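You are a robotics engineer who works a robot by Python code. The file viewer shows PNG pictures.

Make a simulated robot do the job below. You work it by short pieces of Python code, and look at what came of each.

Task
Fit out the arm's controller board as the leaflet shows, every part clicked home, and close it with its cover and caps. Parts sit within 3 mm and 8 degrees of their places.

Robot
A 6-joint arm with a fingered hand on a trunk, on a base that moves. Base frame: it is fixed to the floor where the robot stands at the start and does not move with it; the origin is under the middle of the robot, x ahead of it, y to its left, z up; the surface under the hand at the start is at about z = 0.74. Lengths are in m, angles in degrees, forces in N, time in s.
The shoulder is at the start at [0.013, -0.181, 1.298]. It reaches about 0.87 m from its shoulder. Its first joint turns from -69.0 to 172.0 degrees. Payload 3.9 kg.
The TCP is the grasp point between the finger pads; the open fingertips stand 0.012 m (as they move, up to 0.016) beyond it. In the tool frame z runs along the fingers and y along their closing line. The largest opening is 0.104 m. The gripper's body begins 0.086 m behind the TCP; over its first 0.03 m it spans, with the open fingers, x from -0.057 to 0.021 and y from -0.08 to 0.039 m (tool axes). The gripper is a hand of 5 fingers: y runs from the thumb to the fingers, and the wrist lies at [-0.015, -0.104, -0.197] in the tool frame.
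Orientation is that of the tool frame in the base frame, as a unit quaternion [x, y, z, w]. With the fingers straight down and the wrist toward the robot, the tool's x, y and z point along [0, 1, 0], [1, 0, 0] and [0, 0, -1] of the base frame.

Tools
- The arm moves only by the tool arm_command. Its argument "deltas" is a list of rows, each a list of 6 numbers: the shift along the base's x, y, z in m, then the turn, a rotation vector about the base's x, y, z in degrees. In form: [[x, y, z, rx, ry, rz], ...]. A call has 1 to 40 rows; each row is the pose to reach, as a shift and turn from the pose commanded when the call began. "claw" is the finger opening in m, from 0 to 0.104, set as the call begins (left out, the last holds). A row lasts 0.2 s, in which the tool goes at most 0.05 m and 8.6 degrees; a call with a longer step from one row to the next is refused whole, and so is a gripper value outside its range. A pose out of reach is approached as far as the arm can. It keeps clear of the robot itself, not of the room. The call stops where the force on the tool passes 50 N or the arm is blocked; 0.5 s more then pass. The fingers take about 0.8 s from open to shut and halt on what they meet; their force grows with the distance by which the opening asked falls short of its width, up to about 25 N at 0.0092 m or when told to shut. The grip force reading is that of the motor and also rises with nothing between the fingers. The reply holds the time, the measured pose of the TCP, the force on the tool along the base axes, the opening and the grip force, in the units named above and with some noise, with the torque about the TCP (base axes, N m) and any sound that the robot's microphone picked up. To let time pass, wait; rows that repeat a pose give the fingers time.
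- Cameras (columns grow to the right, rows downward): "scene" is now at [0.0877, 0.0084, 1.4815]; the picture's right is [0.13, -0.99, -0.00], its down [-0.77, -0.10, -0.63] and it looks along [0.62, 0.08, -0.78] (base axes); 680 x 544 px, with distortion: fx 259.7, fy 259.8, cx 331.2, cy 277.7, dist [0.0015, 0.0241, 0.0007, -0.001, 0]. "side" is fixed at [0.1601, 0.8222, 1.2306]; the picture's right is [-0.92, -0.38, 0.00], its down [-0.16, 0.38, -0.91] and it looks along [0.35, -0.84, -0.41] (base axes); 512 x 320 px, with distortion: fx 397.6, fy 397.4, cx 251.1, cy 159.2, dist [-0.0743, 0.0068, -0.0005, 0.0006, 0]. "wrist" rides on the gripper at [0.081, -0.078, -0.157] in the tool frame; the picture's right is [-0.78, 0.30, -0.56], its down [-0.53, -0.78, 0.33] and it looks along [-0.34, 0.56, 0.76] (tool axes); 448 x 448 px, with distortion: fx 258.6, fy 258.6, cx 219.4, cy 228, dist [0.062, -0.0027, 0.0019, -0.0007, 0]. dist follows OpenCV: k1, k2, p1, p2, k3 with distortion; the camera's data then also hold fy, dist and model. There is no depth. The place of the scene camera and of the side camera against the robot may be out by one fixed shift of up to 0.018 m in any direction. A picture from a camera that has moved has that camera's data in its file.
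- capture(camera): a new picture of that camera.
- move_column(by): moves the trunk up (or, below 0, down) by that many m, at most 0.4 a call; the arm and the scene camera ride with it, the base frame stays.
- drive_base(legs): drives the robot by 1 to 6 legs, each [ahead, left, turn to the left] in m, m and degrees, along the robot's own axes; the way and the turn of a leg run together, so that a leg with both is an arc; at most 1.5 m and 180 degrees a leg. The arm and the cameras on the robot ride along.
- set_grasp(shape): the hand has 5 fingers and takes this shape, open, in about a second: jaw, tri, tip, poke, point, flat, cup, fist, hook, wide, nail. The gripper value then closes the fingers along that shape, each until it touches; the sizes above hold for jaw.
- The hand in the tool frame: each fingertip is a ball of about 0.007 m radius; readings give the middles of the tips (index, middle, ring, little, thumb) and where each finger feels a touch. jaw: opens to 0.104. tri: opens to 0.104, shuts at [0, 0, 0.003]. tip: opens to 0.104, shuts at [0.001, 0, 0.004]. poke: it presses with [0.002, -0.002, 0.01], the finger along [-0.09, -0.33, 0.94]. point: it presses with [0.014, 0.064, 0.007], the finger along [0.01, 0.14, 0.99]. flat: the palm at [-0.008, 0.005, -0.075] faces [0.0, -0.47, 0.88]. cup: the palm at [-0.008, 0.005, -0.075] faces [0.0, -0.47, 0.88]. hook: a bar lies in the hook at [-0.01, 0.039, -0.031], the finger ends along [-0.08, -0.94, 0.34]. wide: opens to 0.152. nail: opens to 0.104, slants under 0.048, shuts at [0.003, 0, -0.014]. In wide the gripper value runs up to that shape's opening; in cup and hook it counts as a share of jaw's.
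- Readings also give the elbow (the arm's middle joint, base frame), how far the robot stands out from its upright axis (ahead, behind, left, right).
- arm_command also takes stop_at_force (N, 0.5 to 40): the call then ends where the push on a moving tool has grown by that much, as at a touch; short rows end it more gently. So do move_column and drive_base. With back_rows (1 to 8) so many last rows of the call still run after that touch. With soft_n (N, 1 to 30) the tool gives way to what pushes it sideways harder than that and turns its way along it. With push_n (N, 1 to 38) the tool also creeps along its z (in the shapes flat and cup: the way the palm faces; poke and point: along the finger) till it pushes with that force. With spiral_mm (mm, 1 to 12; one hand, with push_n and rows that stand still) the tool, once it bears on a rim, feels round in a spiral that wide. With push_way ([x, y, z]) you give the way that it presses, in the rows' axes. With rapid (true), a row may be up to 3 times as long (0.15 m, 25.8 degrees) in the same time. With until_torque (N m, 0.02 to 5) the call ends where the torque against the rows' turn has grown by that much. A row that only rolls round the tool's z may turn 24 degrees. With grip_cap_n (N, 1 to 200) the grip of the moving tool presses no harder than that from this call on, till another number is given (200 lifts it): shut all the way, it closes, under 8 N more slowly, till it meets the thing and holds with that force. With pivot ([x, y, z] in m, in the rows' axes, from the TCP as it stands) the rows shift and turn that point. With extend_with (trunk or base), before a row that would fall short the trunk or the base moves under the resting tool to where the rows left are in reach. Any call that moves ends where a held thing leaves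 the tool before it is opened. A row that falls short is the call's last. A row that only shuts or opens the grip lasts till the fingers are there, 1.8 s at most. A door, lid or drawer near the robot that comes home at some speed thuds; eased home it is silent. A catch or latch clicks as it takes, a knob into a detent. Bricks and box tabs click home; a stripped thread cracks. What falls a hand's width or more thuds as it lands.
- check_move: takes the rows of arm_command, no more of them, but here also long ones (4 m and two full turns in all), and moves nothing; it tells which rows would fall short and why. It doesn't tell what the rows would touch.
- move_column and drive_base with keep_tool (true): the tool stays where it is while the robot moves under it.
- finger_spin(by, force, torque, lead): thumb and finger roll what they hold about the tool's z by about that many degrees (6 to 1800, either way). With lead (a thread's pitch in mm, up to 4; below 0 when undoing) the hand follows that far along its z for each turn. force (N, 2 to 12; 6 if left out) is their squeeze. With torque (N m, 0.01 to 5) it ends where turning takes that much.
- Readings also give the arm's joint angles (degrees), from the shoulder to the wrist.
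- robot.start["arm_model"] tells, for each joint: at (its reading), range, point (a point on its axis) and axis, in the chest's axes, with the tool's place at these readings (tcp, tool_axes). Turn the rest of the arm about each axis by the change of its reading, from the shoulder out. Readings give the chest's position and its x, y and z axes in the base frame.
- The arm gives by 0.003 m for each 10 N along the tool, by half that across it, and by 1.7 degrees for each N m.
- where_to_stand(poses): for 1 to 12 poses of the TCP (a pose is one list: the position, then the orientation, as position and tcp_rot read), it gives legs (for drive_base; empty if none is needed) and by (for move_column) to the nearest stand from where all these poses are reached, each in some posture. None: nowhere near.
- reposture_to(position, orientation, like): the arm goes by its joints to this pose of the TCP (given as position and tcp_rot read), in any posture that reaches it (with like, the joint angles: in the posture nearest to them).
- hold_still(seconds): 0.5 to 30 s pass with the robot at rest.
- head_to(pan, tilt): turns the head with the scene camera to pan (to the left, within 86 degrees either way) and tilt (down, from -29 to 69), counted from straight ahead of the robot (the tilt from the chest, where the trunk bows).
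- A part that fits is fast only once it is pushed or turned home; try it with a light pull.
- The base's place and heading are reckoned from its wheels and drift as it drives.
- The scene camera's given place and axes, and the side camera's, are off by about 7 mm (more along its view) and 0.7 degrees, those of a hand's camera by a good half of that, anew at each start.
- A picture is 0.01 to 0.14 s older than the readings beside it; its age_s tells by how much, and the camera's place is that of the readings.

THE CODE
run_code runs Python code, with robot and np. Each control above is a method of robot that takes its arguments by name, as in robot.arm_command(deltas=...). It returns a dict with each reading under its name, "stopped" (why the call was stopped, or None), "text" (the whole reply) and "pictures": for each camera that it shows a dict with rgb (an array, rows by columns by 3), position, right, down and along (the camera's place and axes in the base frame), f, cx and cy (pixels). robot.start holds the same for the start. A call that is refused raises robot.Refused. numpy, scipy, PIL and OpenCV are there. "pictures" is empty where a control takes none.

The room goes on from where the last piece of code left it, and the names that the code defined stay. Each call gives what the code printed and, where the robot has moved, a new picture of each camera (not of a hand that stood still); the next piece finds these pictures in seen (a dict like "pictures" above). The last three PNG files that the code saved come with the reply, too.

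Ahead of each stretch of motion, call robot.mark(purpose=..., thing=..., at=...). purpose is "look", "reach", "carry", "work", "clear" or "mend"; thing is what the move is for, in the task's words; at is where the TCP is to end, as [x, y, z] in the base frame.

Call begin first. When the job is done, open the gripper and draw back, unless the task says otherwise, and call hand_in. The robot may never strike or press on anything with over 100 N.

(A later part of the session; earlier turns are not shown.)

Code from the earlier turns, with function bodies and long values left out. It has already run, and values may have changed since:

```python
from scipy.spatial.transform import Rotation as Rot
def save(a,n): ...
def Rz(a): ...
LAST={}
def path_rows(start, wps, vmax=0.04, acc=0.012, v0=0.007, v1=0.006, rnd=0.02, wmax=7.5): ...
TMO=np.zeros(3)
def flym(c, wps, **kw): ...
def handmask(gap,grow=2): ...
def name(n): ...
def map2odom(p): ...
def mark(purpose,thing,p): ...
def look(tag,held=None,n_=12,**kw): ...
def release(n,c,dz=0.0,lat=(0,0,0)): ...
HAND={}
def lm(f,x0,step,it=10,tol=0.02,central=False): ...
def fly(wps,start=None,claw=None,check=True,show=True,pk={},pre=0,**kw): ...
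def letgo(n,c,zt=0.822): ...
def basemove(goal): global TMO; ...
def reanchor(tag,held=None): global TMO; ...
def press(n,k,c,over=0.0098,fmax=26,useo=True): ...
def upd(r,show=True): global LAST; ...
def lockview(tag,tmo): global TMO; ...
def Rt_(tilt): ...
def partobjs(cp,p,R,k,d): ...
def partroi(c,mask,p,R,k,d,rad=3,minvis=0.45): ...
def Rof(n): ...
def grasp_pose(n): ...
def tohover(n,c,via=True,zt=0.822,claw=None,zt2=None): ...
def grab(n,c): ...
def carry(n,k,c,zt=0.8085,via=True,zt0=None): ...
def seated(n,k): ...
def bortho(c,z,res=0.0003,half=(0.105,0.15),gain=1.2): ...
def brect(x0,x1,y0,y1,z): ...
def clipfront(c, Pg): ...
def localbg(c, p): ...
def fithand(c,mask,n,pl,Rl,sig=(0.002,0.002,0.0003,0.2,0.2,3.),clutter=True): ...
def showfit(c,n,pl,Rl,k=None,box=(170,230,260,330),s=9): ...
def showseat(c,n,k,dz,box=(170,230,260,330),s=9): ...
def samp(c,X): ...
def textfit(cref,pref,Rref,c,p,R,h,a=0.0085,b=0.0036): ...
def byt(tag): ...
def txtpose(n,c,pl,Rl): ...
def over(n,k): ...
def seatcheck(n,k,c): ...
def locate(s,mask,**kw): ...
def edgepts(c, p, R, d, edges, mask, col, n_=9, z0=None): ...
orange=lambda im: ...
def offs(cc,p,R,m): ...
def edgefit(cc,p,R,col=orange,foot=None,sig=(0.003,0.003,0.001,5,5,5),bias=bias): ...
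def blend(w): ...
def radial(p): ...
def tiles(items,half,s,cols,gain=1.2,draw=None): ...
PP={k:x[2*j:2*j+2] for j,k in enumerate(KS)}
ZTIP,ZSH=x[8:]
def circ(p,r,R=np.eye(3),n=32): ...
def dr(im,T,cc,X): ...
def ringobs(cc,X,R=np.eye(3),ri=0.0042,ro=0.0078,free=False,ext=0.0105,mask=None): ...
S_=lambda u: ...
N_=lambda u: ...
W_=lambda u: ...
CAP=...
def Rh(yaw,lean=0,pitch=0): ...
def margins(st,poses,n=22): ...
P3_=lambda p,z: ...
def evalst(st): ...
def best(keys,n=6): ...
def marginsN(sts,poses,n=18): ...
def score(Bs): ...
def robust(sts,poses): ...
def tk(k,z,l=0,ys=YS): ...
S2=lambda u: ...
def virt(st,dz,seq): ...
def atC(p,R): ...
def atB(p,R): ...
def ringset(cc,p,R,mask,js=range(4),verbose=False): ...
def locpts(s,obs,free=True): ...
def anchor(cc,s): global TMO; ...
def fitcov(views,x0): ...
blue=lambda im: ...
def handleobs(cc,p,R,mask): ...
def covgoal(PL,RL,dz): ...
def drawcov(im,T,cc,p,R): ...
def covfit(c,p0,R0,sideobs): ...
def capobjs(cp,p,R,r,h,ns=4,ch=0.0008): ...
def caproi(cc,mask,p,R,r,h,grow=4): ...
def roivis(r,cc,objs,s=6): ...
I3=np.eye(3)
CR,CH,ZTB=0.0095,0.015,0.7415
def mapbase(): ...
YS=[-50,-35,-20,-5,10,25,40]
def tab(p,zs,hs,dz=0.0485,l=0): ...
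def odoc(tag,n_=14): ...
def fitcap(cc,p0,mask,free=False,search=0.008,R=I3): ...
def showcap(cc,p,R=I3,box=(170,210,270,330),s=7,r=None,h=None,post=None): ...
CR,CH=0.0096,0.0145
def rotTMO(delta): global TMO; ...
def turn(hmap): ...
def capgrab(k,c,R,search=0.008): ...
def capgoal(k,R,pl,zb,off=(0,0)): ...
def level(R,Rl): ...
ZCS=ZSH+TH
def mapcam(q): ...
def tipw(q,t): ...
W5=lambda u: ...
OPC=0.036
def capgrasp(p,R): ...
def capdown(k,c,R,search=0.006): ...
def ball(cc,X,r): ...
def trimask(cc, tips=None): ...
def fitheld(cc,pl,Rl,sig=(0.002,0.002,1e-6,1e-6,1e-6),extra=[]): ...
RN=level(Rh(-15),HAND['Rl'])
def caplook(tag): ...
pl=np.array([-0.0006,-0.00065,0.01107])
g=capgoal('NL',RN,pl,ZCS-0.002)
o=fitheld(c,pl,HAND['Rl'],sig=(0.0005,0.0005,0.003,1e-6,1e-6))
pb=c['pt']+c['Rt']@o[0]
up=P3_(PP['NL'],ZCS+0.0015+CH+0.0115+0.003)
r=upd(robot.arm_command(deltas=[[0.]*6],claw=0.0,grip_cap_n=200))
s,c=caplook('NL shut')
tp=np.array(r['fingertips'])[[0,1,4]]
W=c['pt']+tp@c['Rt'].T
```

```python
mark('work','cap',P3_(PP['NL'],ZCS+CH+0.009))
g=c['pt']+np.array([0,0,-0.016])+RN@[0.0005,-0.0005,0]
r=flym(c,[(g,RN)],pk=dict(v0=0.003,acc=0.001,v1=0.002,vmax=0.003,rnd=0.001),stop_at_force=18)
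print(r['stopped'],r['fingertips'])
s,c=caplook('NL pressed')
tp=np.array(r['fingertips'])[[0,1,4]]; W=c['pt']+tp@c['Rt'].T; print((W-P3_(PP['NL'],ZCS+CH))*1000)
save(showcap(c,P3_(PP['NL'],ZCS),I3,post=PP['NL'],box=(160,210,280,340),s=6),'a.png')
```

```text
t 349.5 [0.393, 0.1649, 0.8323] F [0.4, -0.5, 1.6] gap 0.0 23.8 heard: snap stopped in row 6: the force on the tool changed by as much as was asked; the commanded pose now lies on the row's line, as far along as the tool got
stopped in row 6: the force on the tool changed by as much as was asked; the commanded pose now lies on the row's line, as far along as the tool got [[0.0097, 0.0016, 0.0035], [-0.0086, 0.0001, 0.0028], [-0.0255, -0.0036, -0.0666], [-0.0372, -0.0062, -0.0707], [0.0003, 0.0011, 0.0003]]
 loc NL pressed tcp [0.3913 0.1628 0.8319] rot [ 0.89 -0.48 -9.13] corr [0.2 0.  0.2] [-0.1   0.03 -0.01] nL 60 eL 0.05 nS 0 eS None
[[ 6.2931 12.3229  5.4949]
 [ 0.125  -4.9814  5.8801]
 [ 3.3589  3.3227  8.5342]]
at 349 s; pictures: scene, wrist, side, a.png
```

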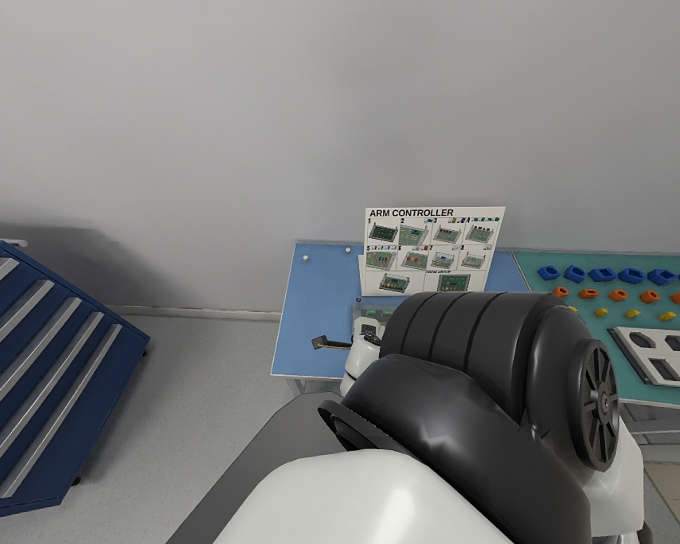

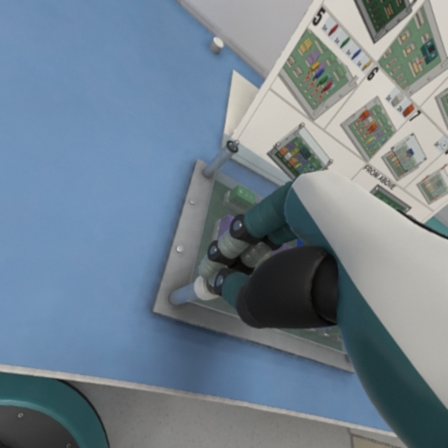

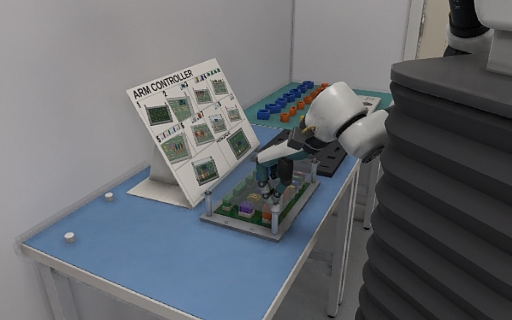

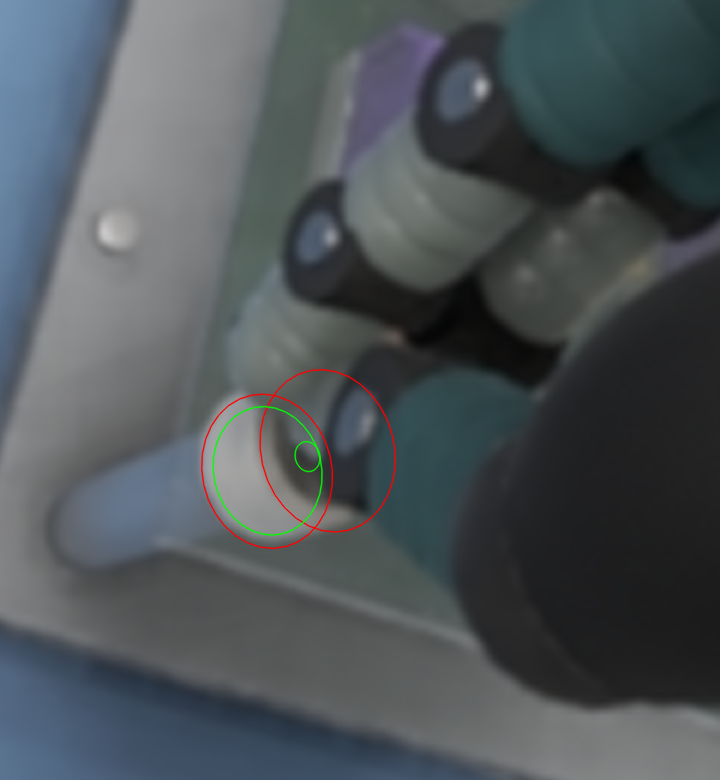

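```python
mb=mapbase(); print(mb, YS)
for nm,p,zs in [('c3',CAP['c3'],[0.752,0.77]),('c1',CAP['c1'],[0.752,0.77]),('FL',PP['FL'],[0.818,0.86]),('FR',PP['FR'],[0.818,0.86])]:
    for dz in (0.0485,0.0,-0.0515):
        print(nm,'dz',dz); tab(p,zs,[47.5,35,22],dz)
```

```text
[ 0.0222  0.2746 47.5681] [-50, -35, -20, -5, 10, 25, 40]
c3 dz 0.0485
   h 47.5   .   .   .   .   .   .   .
   h 35   .   .   .   .   .   .   .
   h 22   .   .   .   .   .   .   .
c3 dz 0.0
   h 47.5   .   .   .   9  17  17   .
   h 35   .   .   .   .   .   .   .
   h 22   .   .   .   .   .   .   .
c3 dz -0.0515
   h 47.5   .   9  25  33  38  36  35
   h 35   .   .   .  -5  10   9   .
   h 22   .   .   .   .   .   .   .
c1 dz 0.0485
   h 47.5   .   .   .   .   .   .   .
   h 35   .   .   .   .   .   .   .
   h 22   .   .   .   .   .   .   .
c1 dz 0.0
   h 47.5   .   .   .   1   .   .   .
   h 35   .   .   .   .   .   .   .
   h 22   .   .   .   .   .   .   .
c1 dz -0.0515
   h 47.5   .  20  30  35  31  30   .
   h 35   .   .   .   1   .   .   .
   h 22   .   .   .   .   .   .   .
FL dz 0.0485
   h 47.5  18  28  30  25  16   .   .
   h 35  22  31  37  35  33  33  31
   h 22  13  17  25  30  34  39  41
FL dz 0.0
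   h 47.5  10  22  21   .   .   .   .
   h 35  14  22  29  26  25  26  27
   h 22  13  17  26  31  33  32  33
FL dz -0.0515
   h 47.5   5   .   .   .   .   .   .
   h 35   6  13  21  18  17   .   .
   h 22  13  18  26  28  26  25  27
FR dz 0.0485
   h 47.5   .   .   .   .   .   .   .
   h 35   .   .   .   .   .   .   .
   h 22  41  42  34  22  11   6  15
FR dz 0.0
   h 47.5   .   .   .   .   .   .   .
   h 35   .   .   .   .   .   .   .
   h 22  37  31   .   .   .   .   .
FR dz -0.0515
   h 47.5   .   .   .   .   .   .   .
   h 35   .   .   .   .   .   .   .
   h 22   .   .   .   .   .   .   .
at 349 s; pictures: none, as the robot has not moved
```

```python
R3=Rh(8); g3=capgrasp(P3_(CAP['c3'],ZTB),R3); print(g3)
print(marginsN([(mb[0],mb[1],mb[2],0.0485)],[(g3+[0,0,0.077],R3)],35), marginsN([(mb[0],mb[1],mb[2],-0.0065)],[(g3,R3),(g3+[0,0,0.022],R3)]+[(P3_(PP['FL'],z),Rh(-22)) for z in (0.818,0.86)],35))
mark('clear','cap',c['pt']+[0,0,0.03])
p0=c['pt']
wps=[(p0+[0,0,0.03],RN),(np.array([0.58,0.25,0.875]),Rh(-3)),(g3+[0,0,0.077],R3)]
Q=Rz(-TMO[2]); rows=path_rows((Q@c['pt'],Q@c['Rt']),[(Q@p,Q@R) for p,R in wps]); print(len(rows), robot.check_move(deltas=rows)['text'])
```

```text
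[0.7755 0.319  0.7545]
[[31.818]] [[22.6938 31.818  28.3018 19.9578]]
15 every row is in reach
fingertips at the last pose, as now bent (base frame): [[0.776, 0.336, 0.828], [0.777, 0.317, 0.829], [0.775, 0.3, 0.897], [0.775, 0.288, 0.902], [0.776, 0.327, 0.831]]
at 349 s; pictures: scene, wrist, side
```

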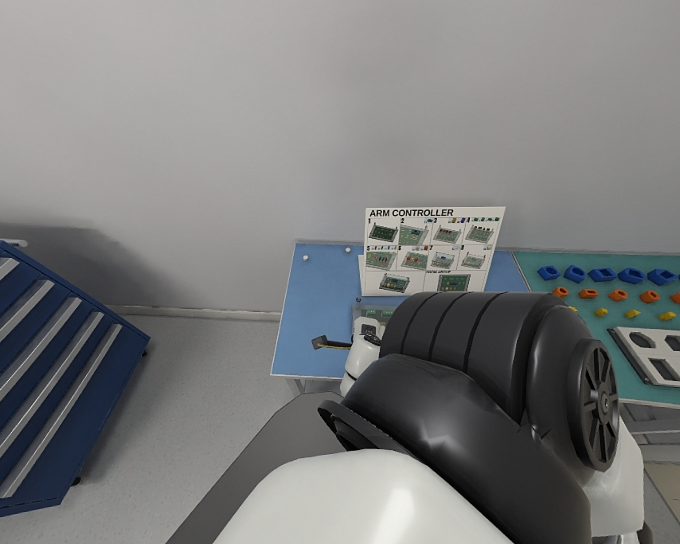

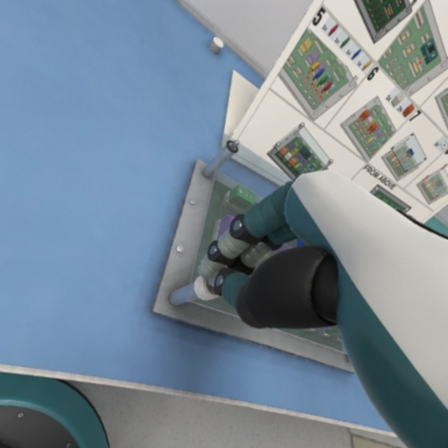

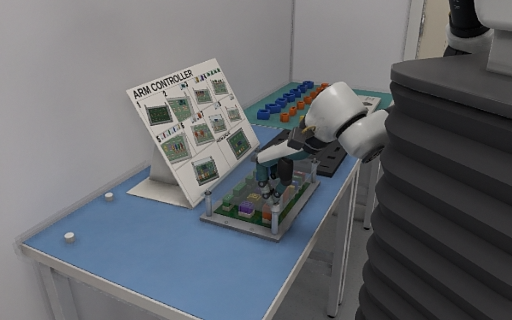

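```python
GHC=0.0145; g3=capgrasp(P3_(CAP['c3'],ZTB),R3); mark('reach','cap',g3)
wps=[(p0+[0,0,0.03],RN),(np.array([0.58,0.25,0.875]),Rh(-3)),(g3+[0,0,0.076],R3)]
r=flym(c,wps,claw=OPC)
r=upd(robot.move_column(by=-0.055)); print(r['chest position'],r['trunk travel left (down, up)'])
c=odoc('c3 hover'); print(c['pt'])
x,e,v=fitcap(c,P3_(CAP['c3'],ZTB),handmask(LAST['finger_gap']),search=0.006); print(x,e)
save(showcap(c,P3_(x,ZTB),box=(150,200,290,340),s=5),'a.png')
```

```text
t 353.6 [0.7758, 0.3257, 0.8317] F [-0.7, -0.2, -0.2] gap 0.0371 0.1
t 354.9 [0.7766, 0.3242, 0.7783] F [0.1, -0.2, 1.5] gap 0.0371 0.0
[0.012, 0.246, 1.289] [-0.394, 0.064]
[0.7762 0.3193 0.7781]
[0.7768 0.3197 0.0096 0.0145] 4.7813516
at 355 s; pictures: scene, wrist, side, a.png
```

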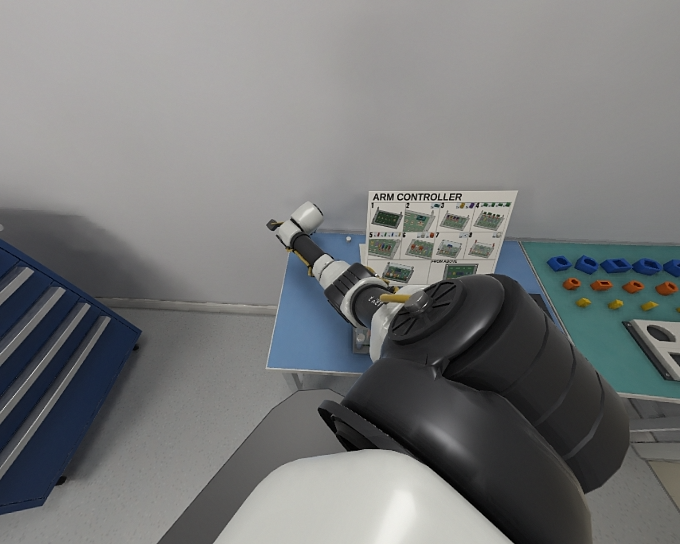

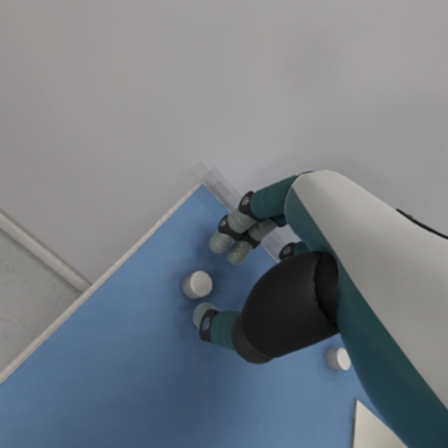

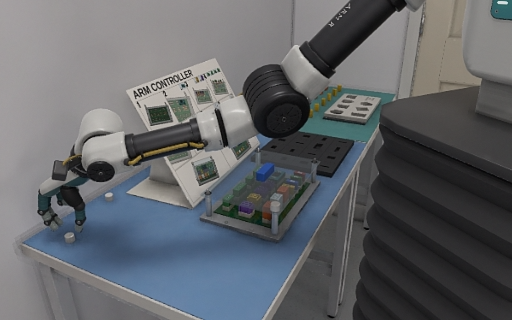

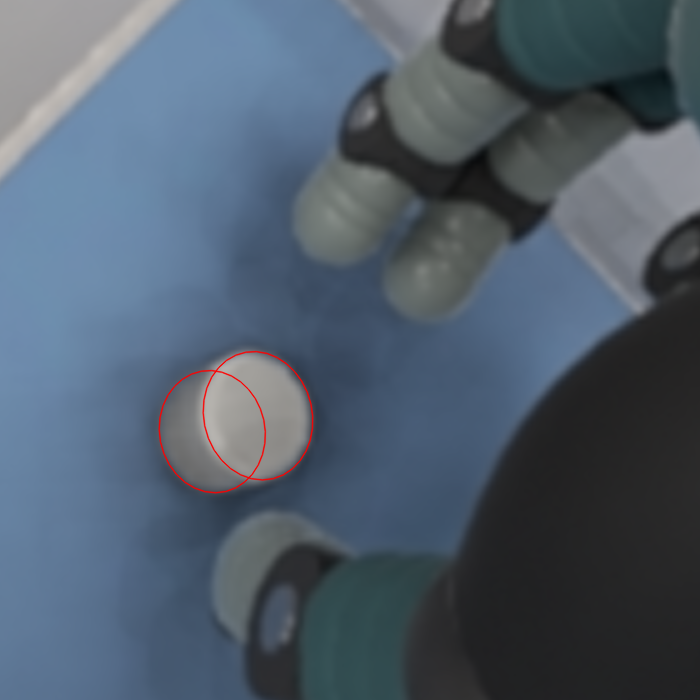

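```python
c1_,x1=capdown('c3',c,R3)
r=upd(robot.arm_command(deltas=[[0.]*6],claw=0.0,grip_cap_n=8)); print(r['fingertips'])
c=odoc('c3 closed'); pl=c['Rt'].T@(P3_(x1,ZTB)-c['pt'])+[0,-0.0035,0]; Rl=c['Rt'].T
o=fitheld(c,pl,Rl); print(o[0]*1000,o[2])
save(showcap(c,c['pt']+c['Rt']@o[0],c['Rt']@o[1]),'a.png')
```

```text
cap at [0.7768 0.3197] vs map [0.8 0.4] 4.8
t 356.6 [0.775, 0.3253, 0.7546] F [0.1, -0.8, 0.0] gap 0.0371 0.0
 cap between tips [-0.5  1.9  2.3] 6.5 [[0.0089, 0.0257, 0.0044], [-0.0096, 0.0253, 0.0048], [-0.0248, -0.0071, -0.0544], [-0.0376, -0.0085, -0.0621], [0.0, -0.0256, 0.0033]]
t 358.1 [0.7755, 0.3254, 0.7543] F [0.5, -0.1, 1.0] gap 0.0135 8.3 mean force: [0.05, -0.04, 0.16] touch: [[0.0055, 0.0099, 0.004], [-0.0048, 0.0093, 0.0036], -, -, [0.0005, -0.0086, 0.0024]]
[[0.0073, 0.0142, 0.0037], [-0.0078, 0.0119, 0.0035], [-0.0257, -0.0068, -0.057], [-0.0352, -0.0074, -0.0634], [0.0008, -0.0141, 0.0031]]
 held fit [4.24 0.75] 6.44
[-1.094   1.7226 13.1107] 6.435964363996329
at 358 s; pictures: scene, wrist, side, a.png
```

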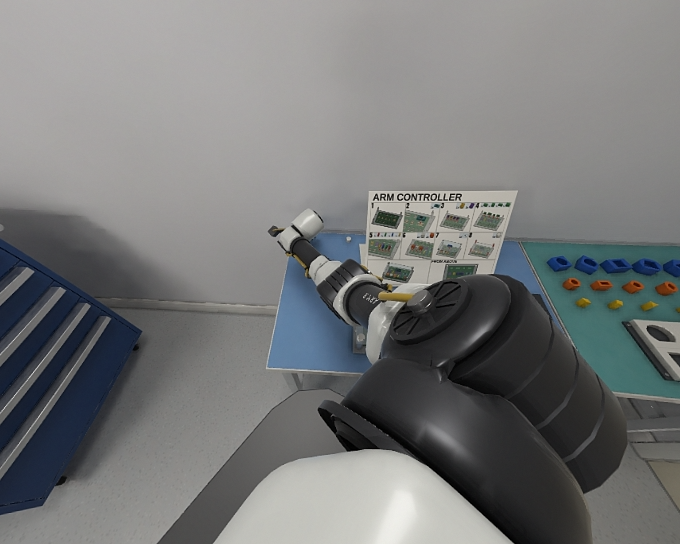

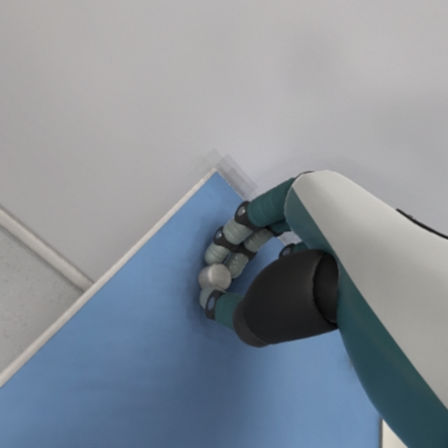

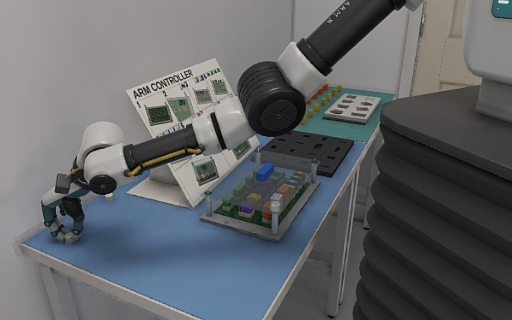

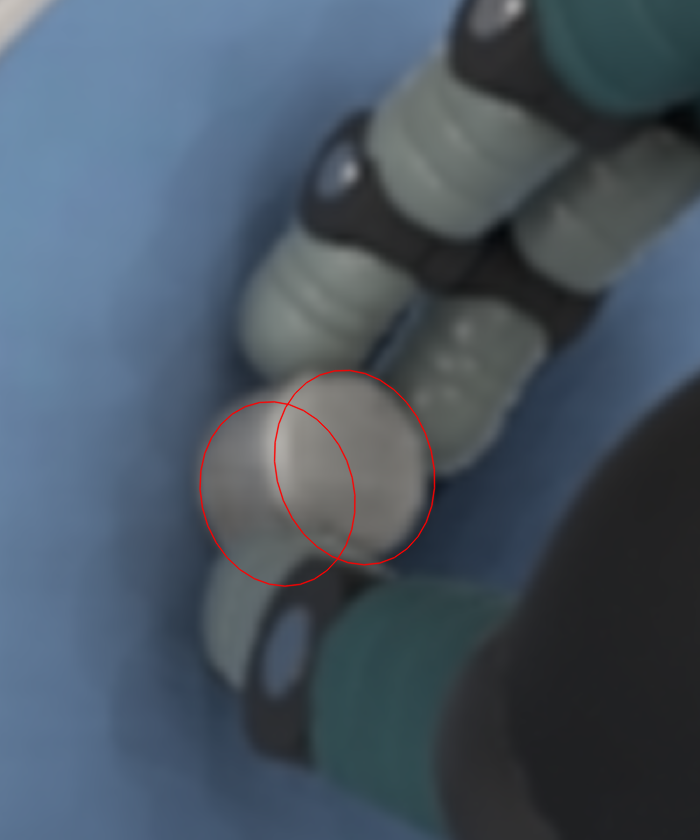

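```python
HAND['n']='c3'; HAND['pl']=o[0]; HAND['Rl']=o[1]; pl=o[0]
RN=level(Rh(-22),o[1]); g=capgoal('FL',RN,pl,ZTIP+0.016); mark('carry','cap',capgoal('FL',RN,pl,ZCS))
r=flym(c,[(c['pt']+[-0.003,0,0.04],R3),(np.array([0.63,0.24,0.865]),Rh(-10)),(g+[0,0,0.012],RN),(g,RN)],pk=dict(v0=0.005,acc=0.007,vmax=0.035,v1=0.004)); print(r['fingertips'])
s,c=caplook('FL over'); anchor(c,s)
o=fitheld(c,pl,HAND['Rl']); pb=c['pt']+c['Rt']@o[0]; print('pl',o[0]*1000,'cap bottom',pb,'off',(pb[:2]-PP['FL'])*1000,(pb[2]-ZTIP)*1000)
save(showcap(c,pb,c['Rt']@o[1],post=PP['FL'],box=(150,210,270,330),s=6),'a.png')
```

```text
t 362.2 [0.5445, 0.1477, 0.8466] F [-0.5, -0.4, 0.1] gap 0.0138 8.1 touch: [[0.006, 0.0088, 0.0041], [-0.0055, 0.0086, 0.0024], -, -, [-0.0002, -0.0076, 0.0029]]
[[0.0078, 0.014, 0.0029], [-0.0087, 0.0128, 0.0025], [-0.0245, -0.0043, -0.0664], [-0.0367, -0.0043, -0.0716], [0.0002, -0.0129, 0.0036]]
 loc FL over tcp [0.5416 0.1445 0.847 ] rot [ -0.31   0.34 -16.44] corr [-0.6 -0.6 -0.1] [-0.07  0.15 -0.01] nL 26 eL 0.06 nS 0 eS None
 TMO [-0.004   0.0025 -0.642 ]
 held fit [0.54 0.02] 6.34
pl [-0.8709  2.2176 13.107 ] cap bottom [0.5432 0.1428 0.8339] off [-0.5527 -1.5424] 15.868830798750121
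at 362 s; pictures: scene, wrist, side, a.png
```

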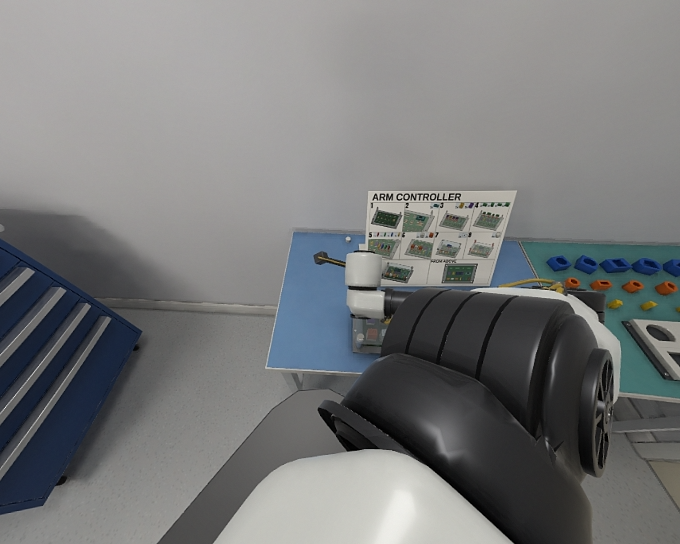

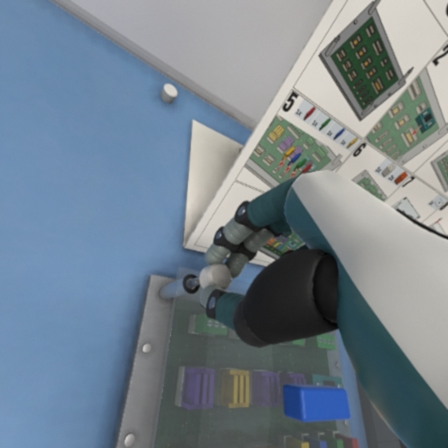

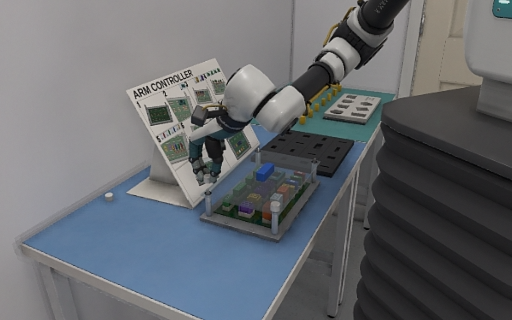

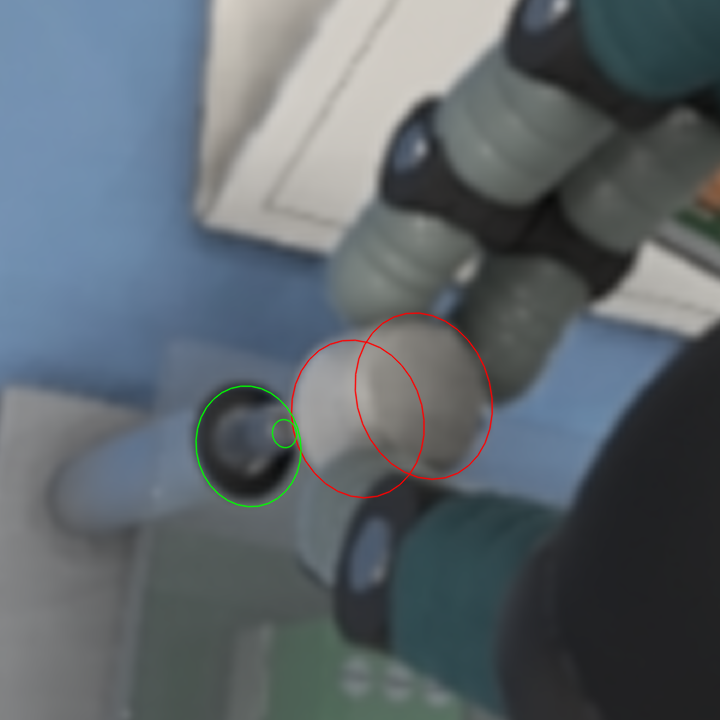

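```python
pl=np.array([-0.0007,0.0021,0.0131]); HAND['pl']=pl
g=capgoal('FL',RN,pl,ZCS+0.0005); mark('carry','cap',g)
r=flym(c,[(P3_(g,c['pt'][2]-0.007),RN),(g,RN)],pk=dict(v0=0.004,acc=0.001,v1=0.002,vmax=0.0035,rnd=0.002),stop_at_force=4)
print(r['stopped'],r['fingertips'])
s,c=caplook('FL on'); anchor(c,s)
o=fitheld(c,pl,HAND['Rl'],sig=(0.0005,0.0005,0.003,1e-6,1e-6)); pb=c['pt']+c['Rt']@o[0]; print('pl',o[0]*1000,'cap bottom',pb,'off',(pb[:2]-PP['FL'])*1000,(pb[2]-ZCS)*1000)
save(showcap(c,pb,c['Rt']@o[1],post=PP['FL']),'a.png')
```

```text
t 364.4 [0.5464, 0.1499, 0.8267] F [0.3, -0.6, 0.7] gap 0.0138 8.3 touch: [[0.0067, 0.009, 0.0034], [-0.0057, 0.0101, 0.0057], -, -, [-0.0001, -0.0078, 0.0025]] stopped in row 8: the force on the tool changed by as much as was asked; the commanded pose now lies on the row's line, as far along as the tool got
stopped in row 8: the force on the tool changed by as much as was asked; the commanded pose now lies on the row's line, as far along as the tool got [[0.008, 0.0148, 0.0044], [-0.0082, 0.0138, 0.0032], [-0.0245, -0.0043, -0.0664], [-0.0367, -0.0043, -0.0716], [0.0002, -0.0129, 0.0036]]
 loc FL on tcp [0.5431 0.1462 0.8262] rot [  0.27  -0.13 -15.9 ] corr [-0.3 -0.1 -0.3] [-0.15  0.1   0.05] nL 24 eL 0.05 nS 0 eS None
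 TMO [-0.0042  0.002  -0.5967]
 held fit [ 0.05 -1.4  -0.63] 7.23
pl [-1.9887  2.6617 13.7237] cap bottom [0.5449 0.1435 0.8125] off [ 1.1078 -0.9314] 3.890571425087086
at 364 s; pictures: scene, wrist, side, a.png
```

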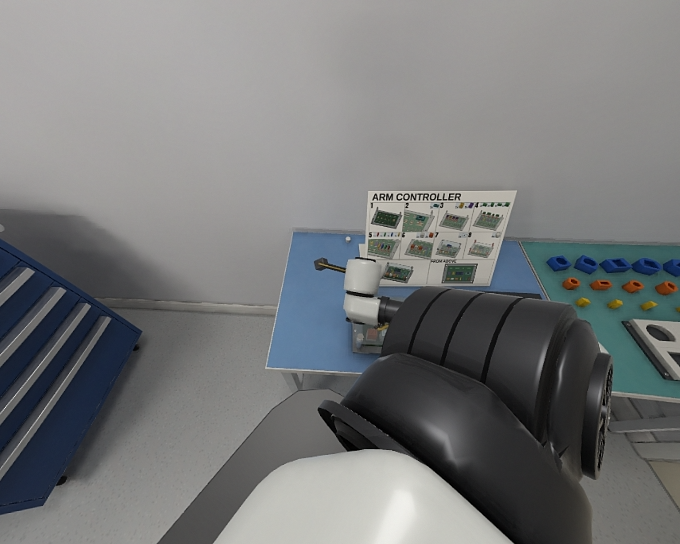

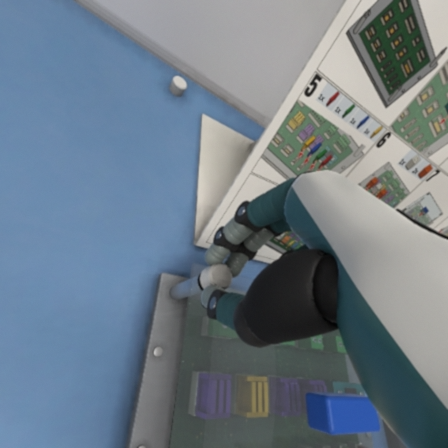

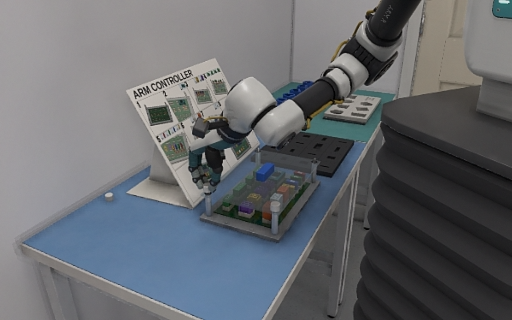

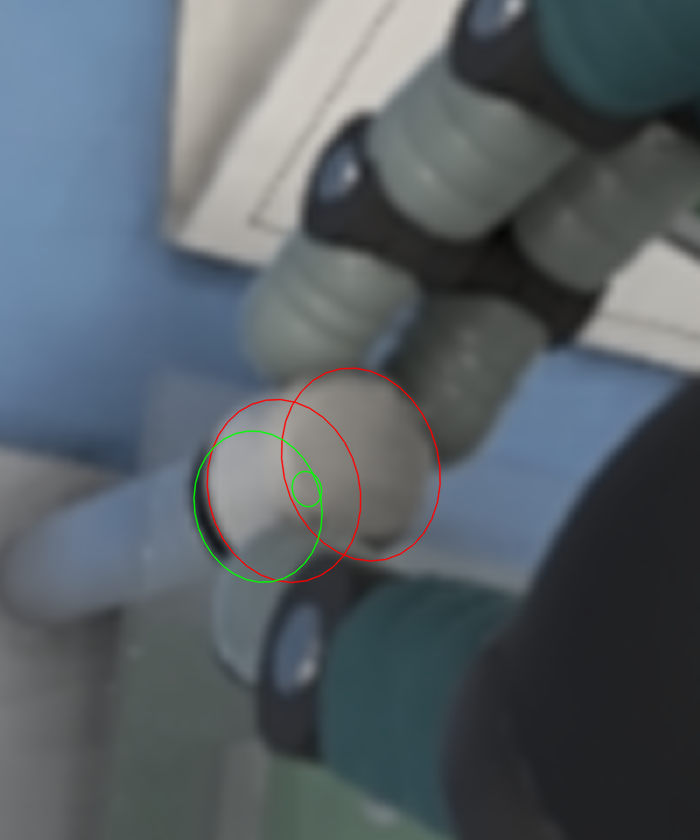

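```python
g=c['pt']+[0,0,-0.0045]; mark('work','cap',g)
r=flym(c,[(g,RN)],pk=dict(v0=0.002,acc=0.001,v1=0.002,vmax=0.0025,rnd=0.001),stop_at_force=8)
print(r['stopped'],r['fingertips'])
s,c=caplook('FL on2'); anchor(c,s)
o=fitheld(c,pl,HAND['Rl'],sig=(0.0005,0.0005,0.003,1e-6,1e-6)); pb=c['pt']+c['Rt']@o[0]; print('pl',o[0]*1000,'cap bottom',pb,'off',(pb[:2]-PP['FL'])*1000,(pb[2]-ZCS)*1000)
save(showcap(c,pb,c['Rt']@o[1],post=PP['FL']),'a.png')
```

```text
t 365.4 [0.545, 0.1481, 0.8217] F [0.8, -2.5, 3.0] gap 0.0116 8.2 touch: [[0.0061, 0.0101, 0.0036], [-0.0057, 0.0086, 0.0045], -, -, [-0.0001, -0.0071, 0.0031]]
None [[0.009, 0.0133, 0.004], [-0.0086, 0.013, 0.0042], [-0.0245, -0.0043, -0.0664], [-0.0367, -0.0043, -0.0716], [0.0002, -0.0129, 0.0036]]
 loc FL on2 tcp [0.5429 0.146  0.8219] rot [  0.14  -0.25 -16.37] corr [0.1 1.2 0.4] [-0.12  0.13 -0.  ] nL 22 eL 0.06 nS 0 eS None
 TMO [-0.0041  0.0032 -0.5981]
 held fit [-0.35 -0.82 -0.13] 5.73
pl [-1.5933  2.0866 13.2229] cap bottom [0.5443 0.1438 0.8087] off [ 0.562  -0.6308] 0.117823593155153
at 365 s; pictures: scene, wrist, side, a.png
```

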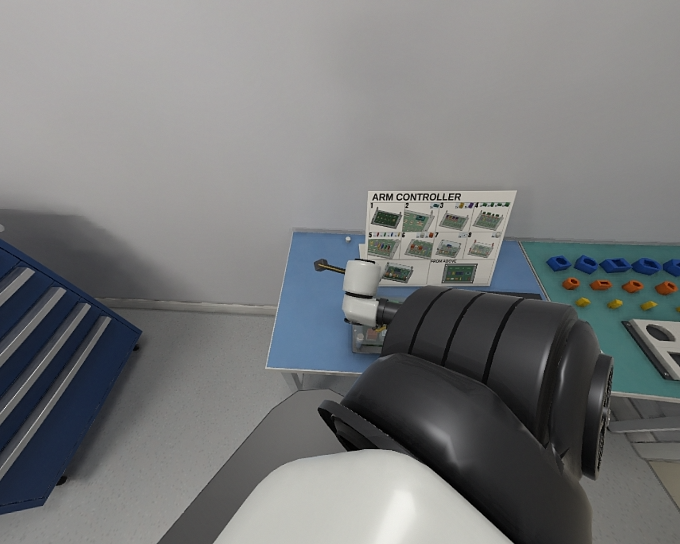

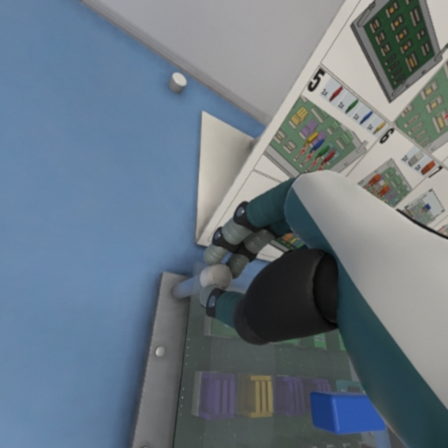

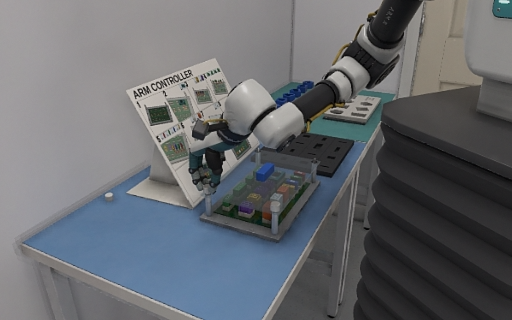

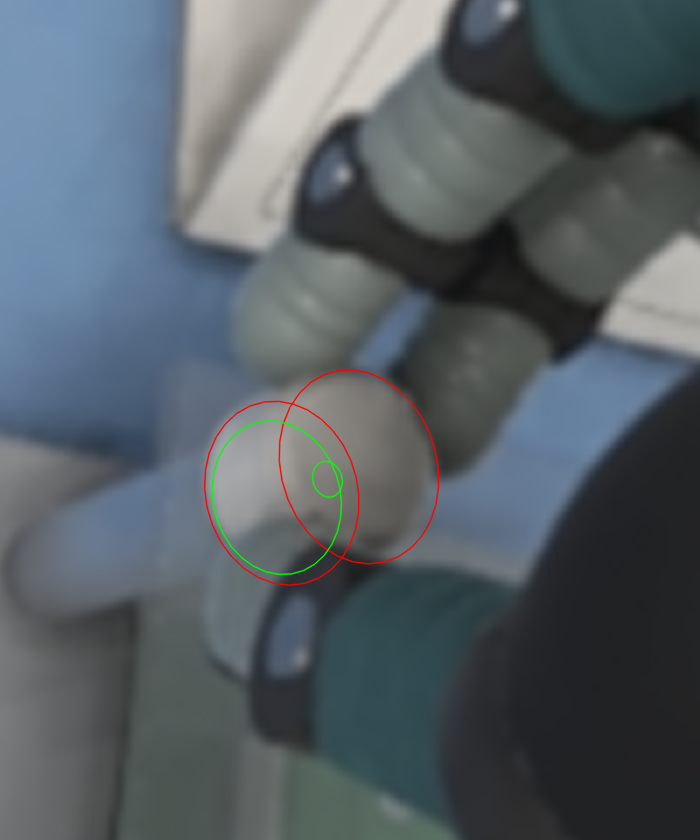

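```python
def presstop(k,c,R,F=16):
    mark('work','cap',P3_(PP[k],ZCS+CH+0.009))
    up=P3_(PP[k],ZCS+0.0015+CH+0.0115+0.003)
    r=flym(c,[(c['pt']+[0,0,0.002],R),(up,R)],claw=0.022,pk=dict(v0=0.002,acc=0.003,v1=0.004,vmax=0.009,rnd=0.001))
    r=upd(robot.arm_command(deltas=[[0.]*6],claw=0.0,grip_cap_n=200)); print(r['fingertips'])
    s,c=caplook(k+' shut'); anchor(c,s)
    tp=np.array(r['fingertips'])[[0,1,4]]; W=c['pt']+tp@c['Rt'].T; d=(W-P3_(PP[k],ZCS+CH))*1000; print(np.round(d,1))
    if np.linalg.norm(d[:,:2].mean(0))>3 or r['finger_gap']>0.003 or d[:,2].min()<8: raise RuntimeError('check')
    g=P3_(PP[k],c['pt'][2]-0.016)+R@[0.0005,-0.0005,0]
    r=flym(c,[(g,R)],pk=dict(v0=0.003,acc=0.001,v1=0.002,vmax=0.003,rnd=0.001),stop_at_force=F)
    s,c=caplook(k+' pressed')
    tp=np.array(r['fingertips'])[[0,1,4]]; W=c['pt']+tp@c['Rt'].T; print((W-P3_(PP[k],ZCS+CH))*1000)
    save(showcap(c,P3_(PP[k],ZCS),I3,post=PP[k],box=(160,210,280,340),s=6),'a.png')
    return s,c,r
s,c,r=presstop('FL',c,RN,18)
```

```text
t 366.6 [0.5454, 0.1483, 0.8383] F [-0.2, -0.8, -0.3] gap 0.0214 0.0
t 367.9 [0.5455, 0.1486, 0.8391] F [0.0, 0.0, -0.4] gap 0.0 24.9 mean force: [0.18, 0.08, 0.02]
[[0.0081, 0.0035, 0.0043], [-0.0075, 0.0025, 0.0045], [-0.0251, -0.0062, -0.0574], [-0.0356, -0.0076, -0.0634], [0.0001, -0.0039, 0.0017]]
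 loc FL shut tcp [0.5437 0.1453 0.8393] rot [  0.22   0.04 -16.06] corr [ 0.7 -1.   0.4] [-0.14  0.17 -0.07] nL 25 eL 0.05 nS 0 eS None
 TMO [-0.0036  0.0029 -0.6678]
[[ 6.2  7.1 12. ]
 [-0.5 -7.  11.7]
 [-3.6  2.4 14.5]]
t 370.0 [0.5479, 0.1495, 0.832] F [-0.1, 0.3, 4.6] gap 0.0 25.0 stopped in row 6: the force on the tool changed by as much as was asked; the commanded pose now lies on the row's line, as far along as the tool got
 loc FL pressed tcp [0.5448 0.146  0.832 ] rot [  0.15  -0.48 -16.17] corr [-1.2 -0.4 -0.1] [-0.14  0.09  0.  ] nL 24 eL 0.07 nS 0 eS None
[[ 0.5678  8.9699  7.5146]
 [-9.0884 -5.2676 11.1119]
 [ 7.653  -2.7584 13.0588]]
at 370 s; pictures: scene, wrist, side, a.png
```

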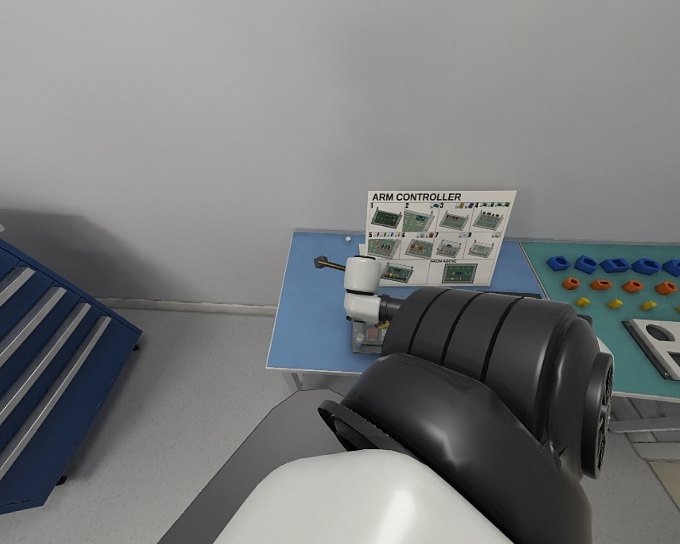

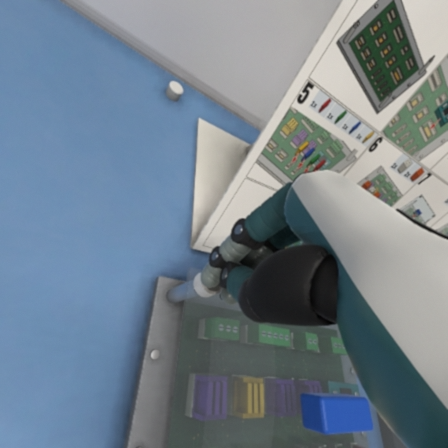

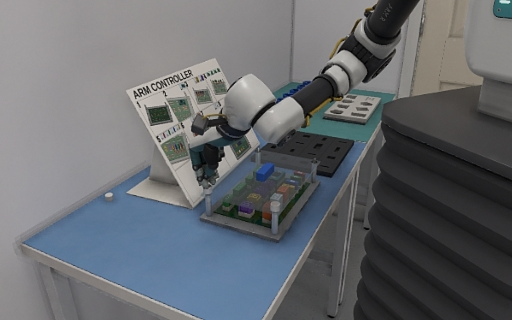

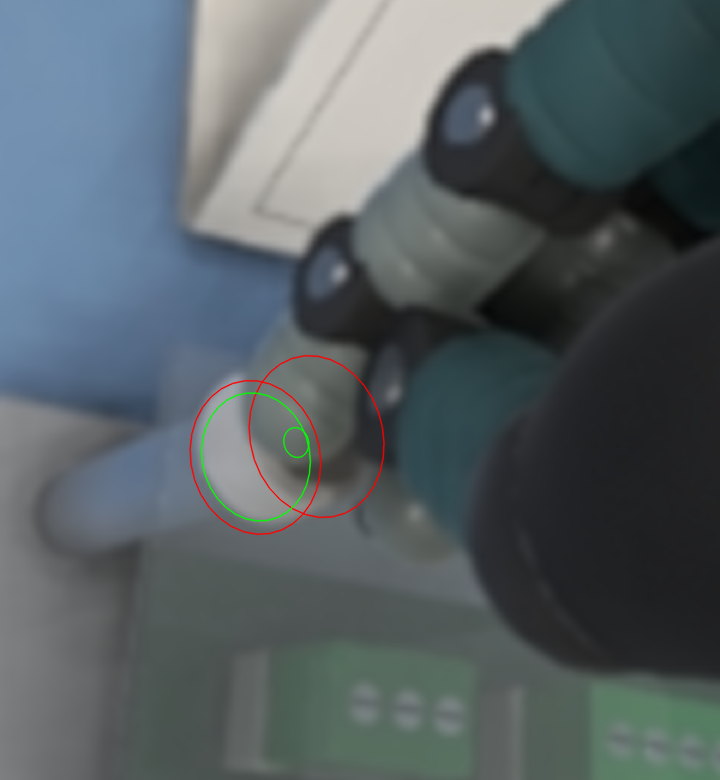

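```python
PK=np.array([0.002,-0.002,0.003])   # middle of the poking tip (ball r 7 mm)
for pit in (0,6,12,18):
    Rp=Rh(-22,0,pit); print(pit,marginsN([(mb[0],mb[1],mb[2],-0.0065)],[(P3_(PP['FL'],ZCS+CH+z)-Rp@PK,Rp) for z in (-0.01,0.022)],35))
Rp=Rh(-22,0,10); g=P3_(PP['FL'],ZCS+CH+0.007+0.016)-Rp@PK
mark('mend','cap',g)
r=flym(c,[(c['pt']+[0,0,0.008],RN),(g,Rp)],claw=0.015,pk=dict(v0=0.004,acc=0.004,v1=0.004,vmax=0.012,rnd=0.003,wmax=5))
r=upd(robot.set_grasp(shape='poke')); print(r['fingertips'])
s,c=caplook('FL poke'); anchor(c,s)
tp=np.array(r['fingertips']); W=c['pt']+tp@c['Rt'].T; print(np.round((W-P3_(PP['FL'],ZCS+CH))*1000,1))
save(showcap(c,P3_(PP['FL'],ZCS),I3,post=PP['FL'],box=(150,200,280,340),s=6),'a.png')
```

```text
0 [[28.7409 22.439 ]]
6 [[30.1638 23.8588]]
12 [[32.3004 25.9279]]
18 [[34.8359 28.5812]]
t 371.6 [0.5451, 0.1442, 0.8463] F [0.0, -0.6, 0.2] gap 0.0065 0.0
t 373.2 [0.5451, 0.1444, 0.8462] F [0.4, -0.3, 0.7] gap 0.0 0.0
[[0.0022, 0.0045, 0.0034], [-0.0092, -0.0029, -0.0451], [-0.0245, -0.0067, -0.052], [-0.0393, -0.0095, -0.0568], [0.01, 0.0012, -0.0386]]
 loc FL poke tcp [0.5421 0.141  0.8472] rot [ -2.34  -9.11 -16.11] corr [-0.6  0.2  0.8] [-0.16  0.07  0.06] nL 29 eL 0.05 nS 0 eS None
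 TMO [-0.004   0.0025 -0.6106]
[[  3.8  -3.2  21.5]
 [-14.5  -8.1  68.2]
 [-24.8 -20.4  74.4]
 [-33.6 -32.8  78.7]
 [ -2.6   7.8  62.4]]
at 373 s; pictures: scene, wrist, side, a.png
```

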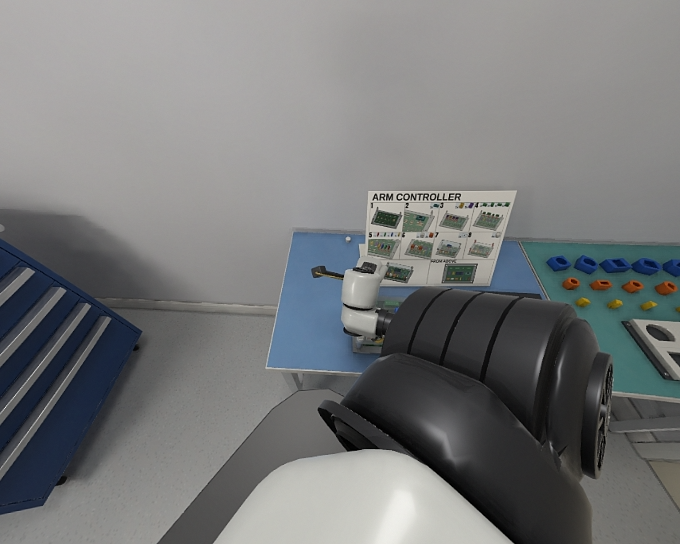

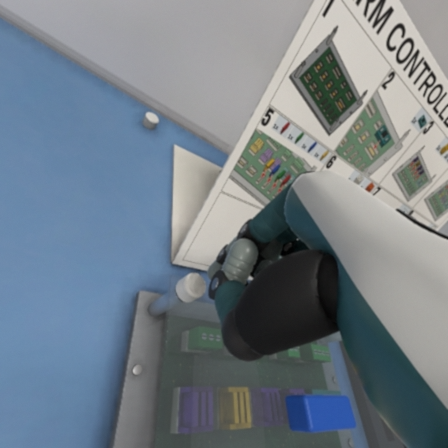

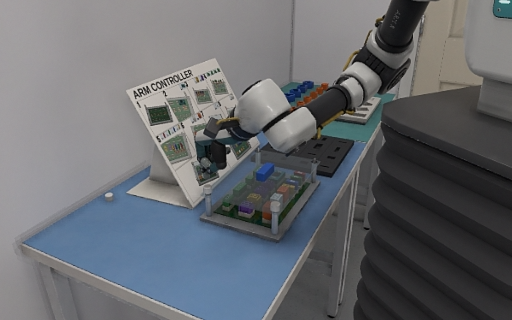

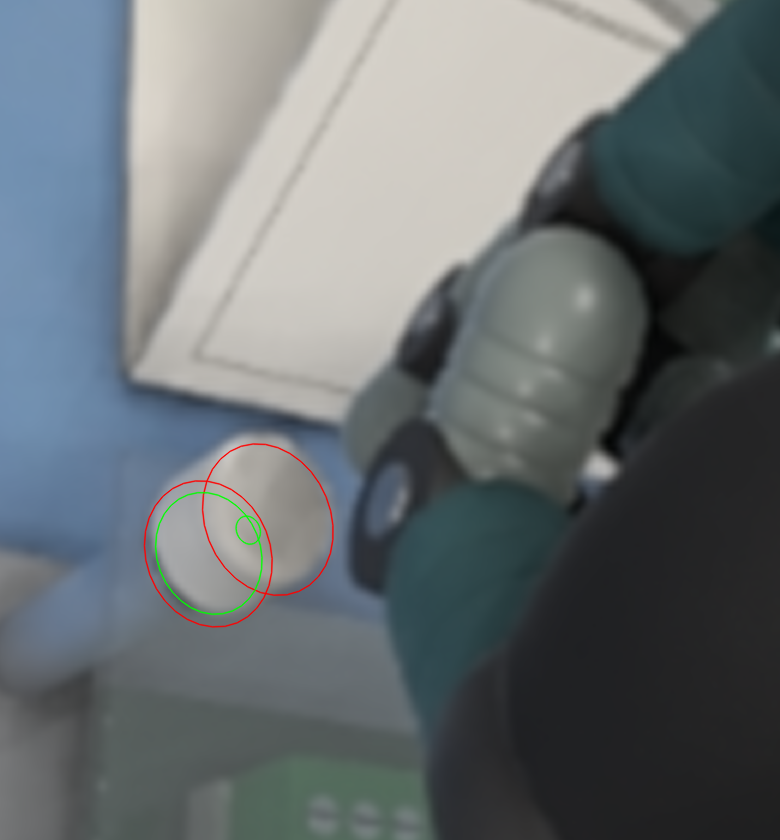

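```python
def fitpose(cc,p0,sig=(0.002,0.002,0.003,8,8),mask=None,extra=[]):
    sig=np.array(sig); fr=np.where(sig>1e-5)[0]; piv=p0+[0,0,0.007]
    def pose(y):
        x=np.zeros(5); x[fr]=y; Q=Rot.from_rotvec(np.radians([x[3],x[4],0])).as_matrix(); return piv+x[:3]+Q@(p0-piv),Q
    y=np.zeros(len(fr))
    for rd in range(2):
        r=caproi(cc,mask,*pose(y),CR,CH,grow=3); ob=lambda y:list(extra)+capobjs(cc['position'],*pose(y),CR,CH,ns=5,ch=0.0012)
        y,e=lm(lambda y:np.r_[r.solve(cc,ob(y)),y/sig[fr]*15],y,np.array([1.5e-4]*3+[0.6]*2)[fr],central=True)
    print(' pose fit',np.round(y*np.array([1e3]*3+[1]*2)[fr],2),round(e,2)); return pose(y),roivis(r,cc,ob(y),8)
mk=np.ones((448,448),bool); mk[:,207:]=False
try:
    print(handmask(0.02).dtype, handmask(0.02)[10,10],handmask(0.02)[300,330])
except Exception as e: print(e)
```

```text
uint8 0 1
at 373 s; pictures: none, as the robot has not moved
```

```python
mk=np.zeros((448,448),np.uint8); mk[:,208:]=1
(P_,Q_),v=fitpose(c,P3_(PP['FL'],ZCS+0.001),mask=mk)
(P2,Q2),v2=fitpose(c,P3_(PP['FL'],ZCS+0.001),sig=(0.0003,0.0003,0.003,8,8),mask=mk)
print(P_,Q_[:,2],P2,Q2[:,2])
a=showcap(c,P2,Q2,post=PP['FL'],box=(165,260,220,315),s=12); save(a,'a.png'); save(v2,'b.png')
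```

```text
pose fit [ 2.21 -1.24 -1.62 -6.13 -4.46] 6.57
 pose fit [ 1.05  0.32  1.11 -6.69 -6.21] 6.65
[0.5465 0.1424 0.808 ] [-0.0777  0.1066  0.9913] [0.5456 0.1439 0.8108] [-0.108   0.1163  0.9873]
at 373 s; pictures: a.png, b.png
```

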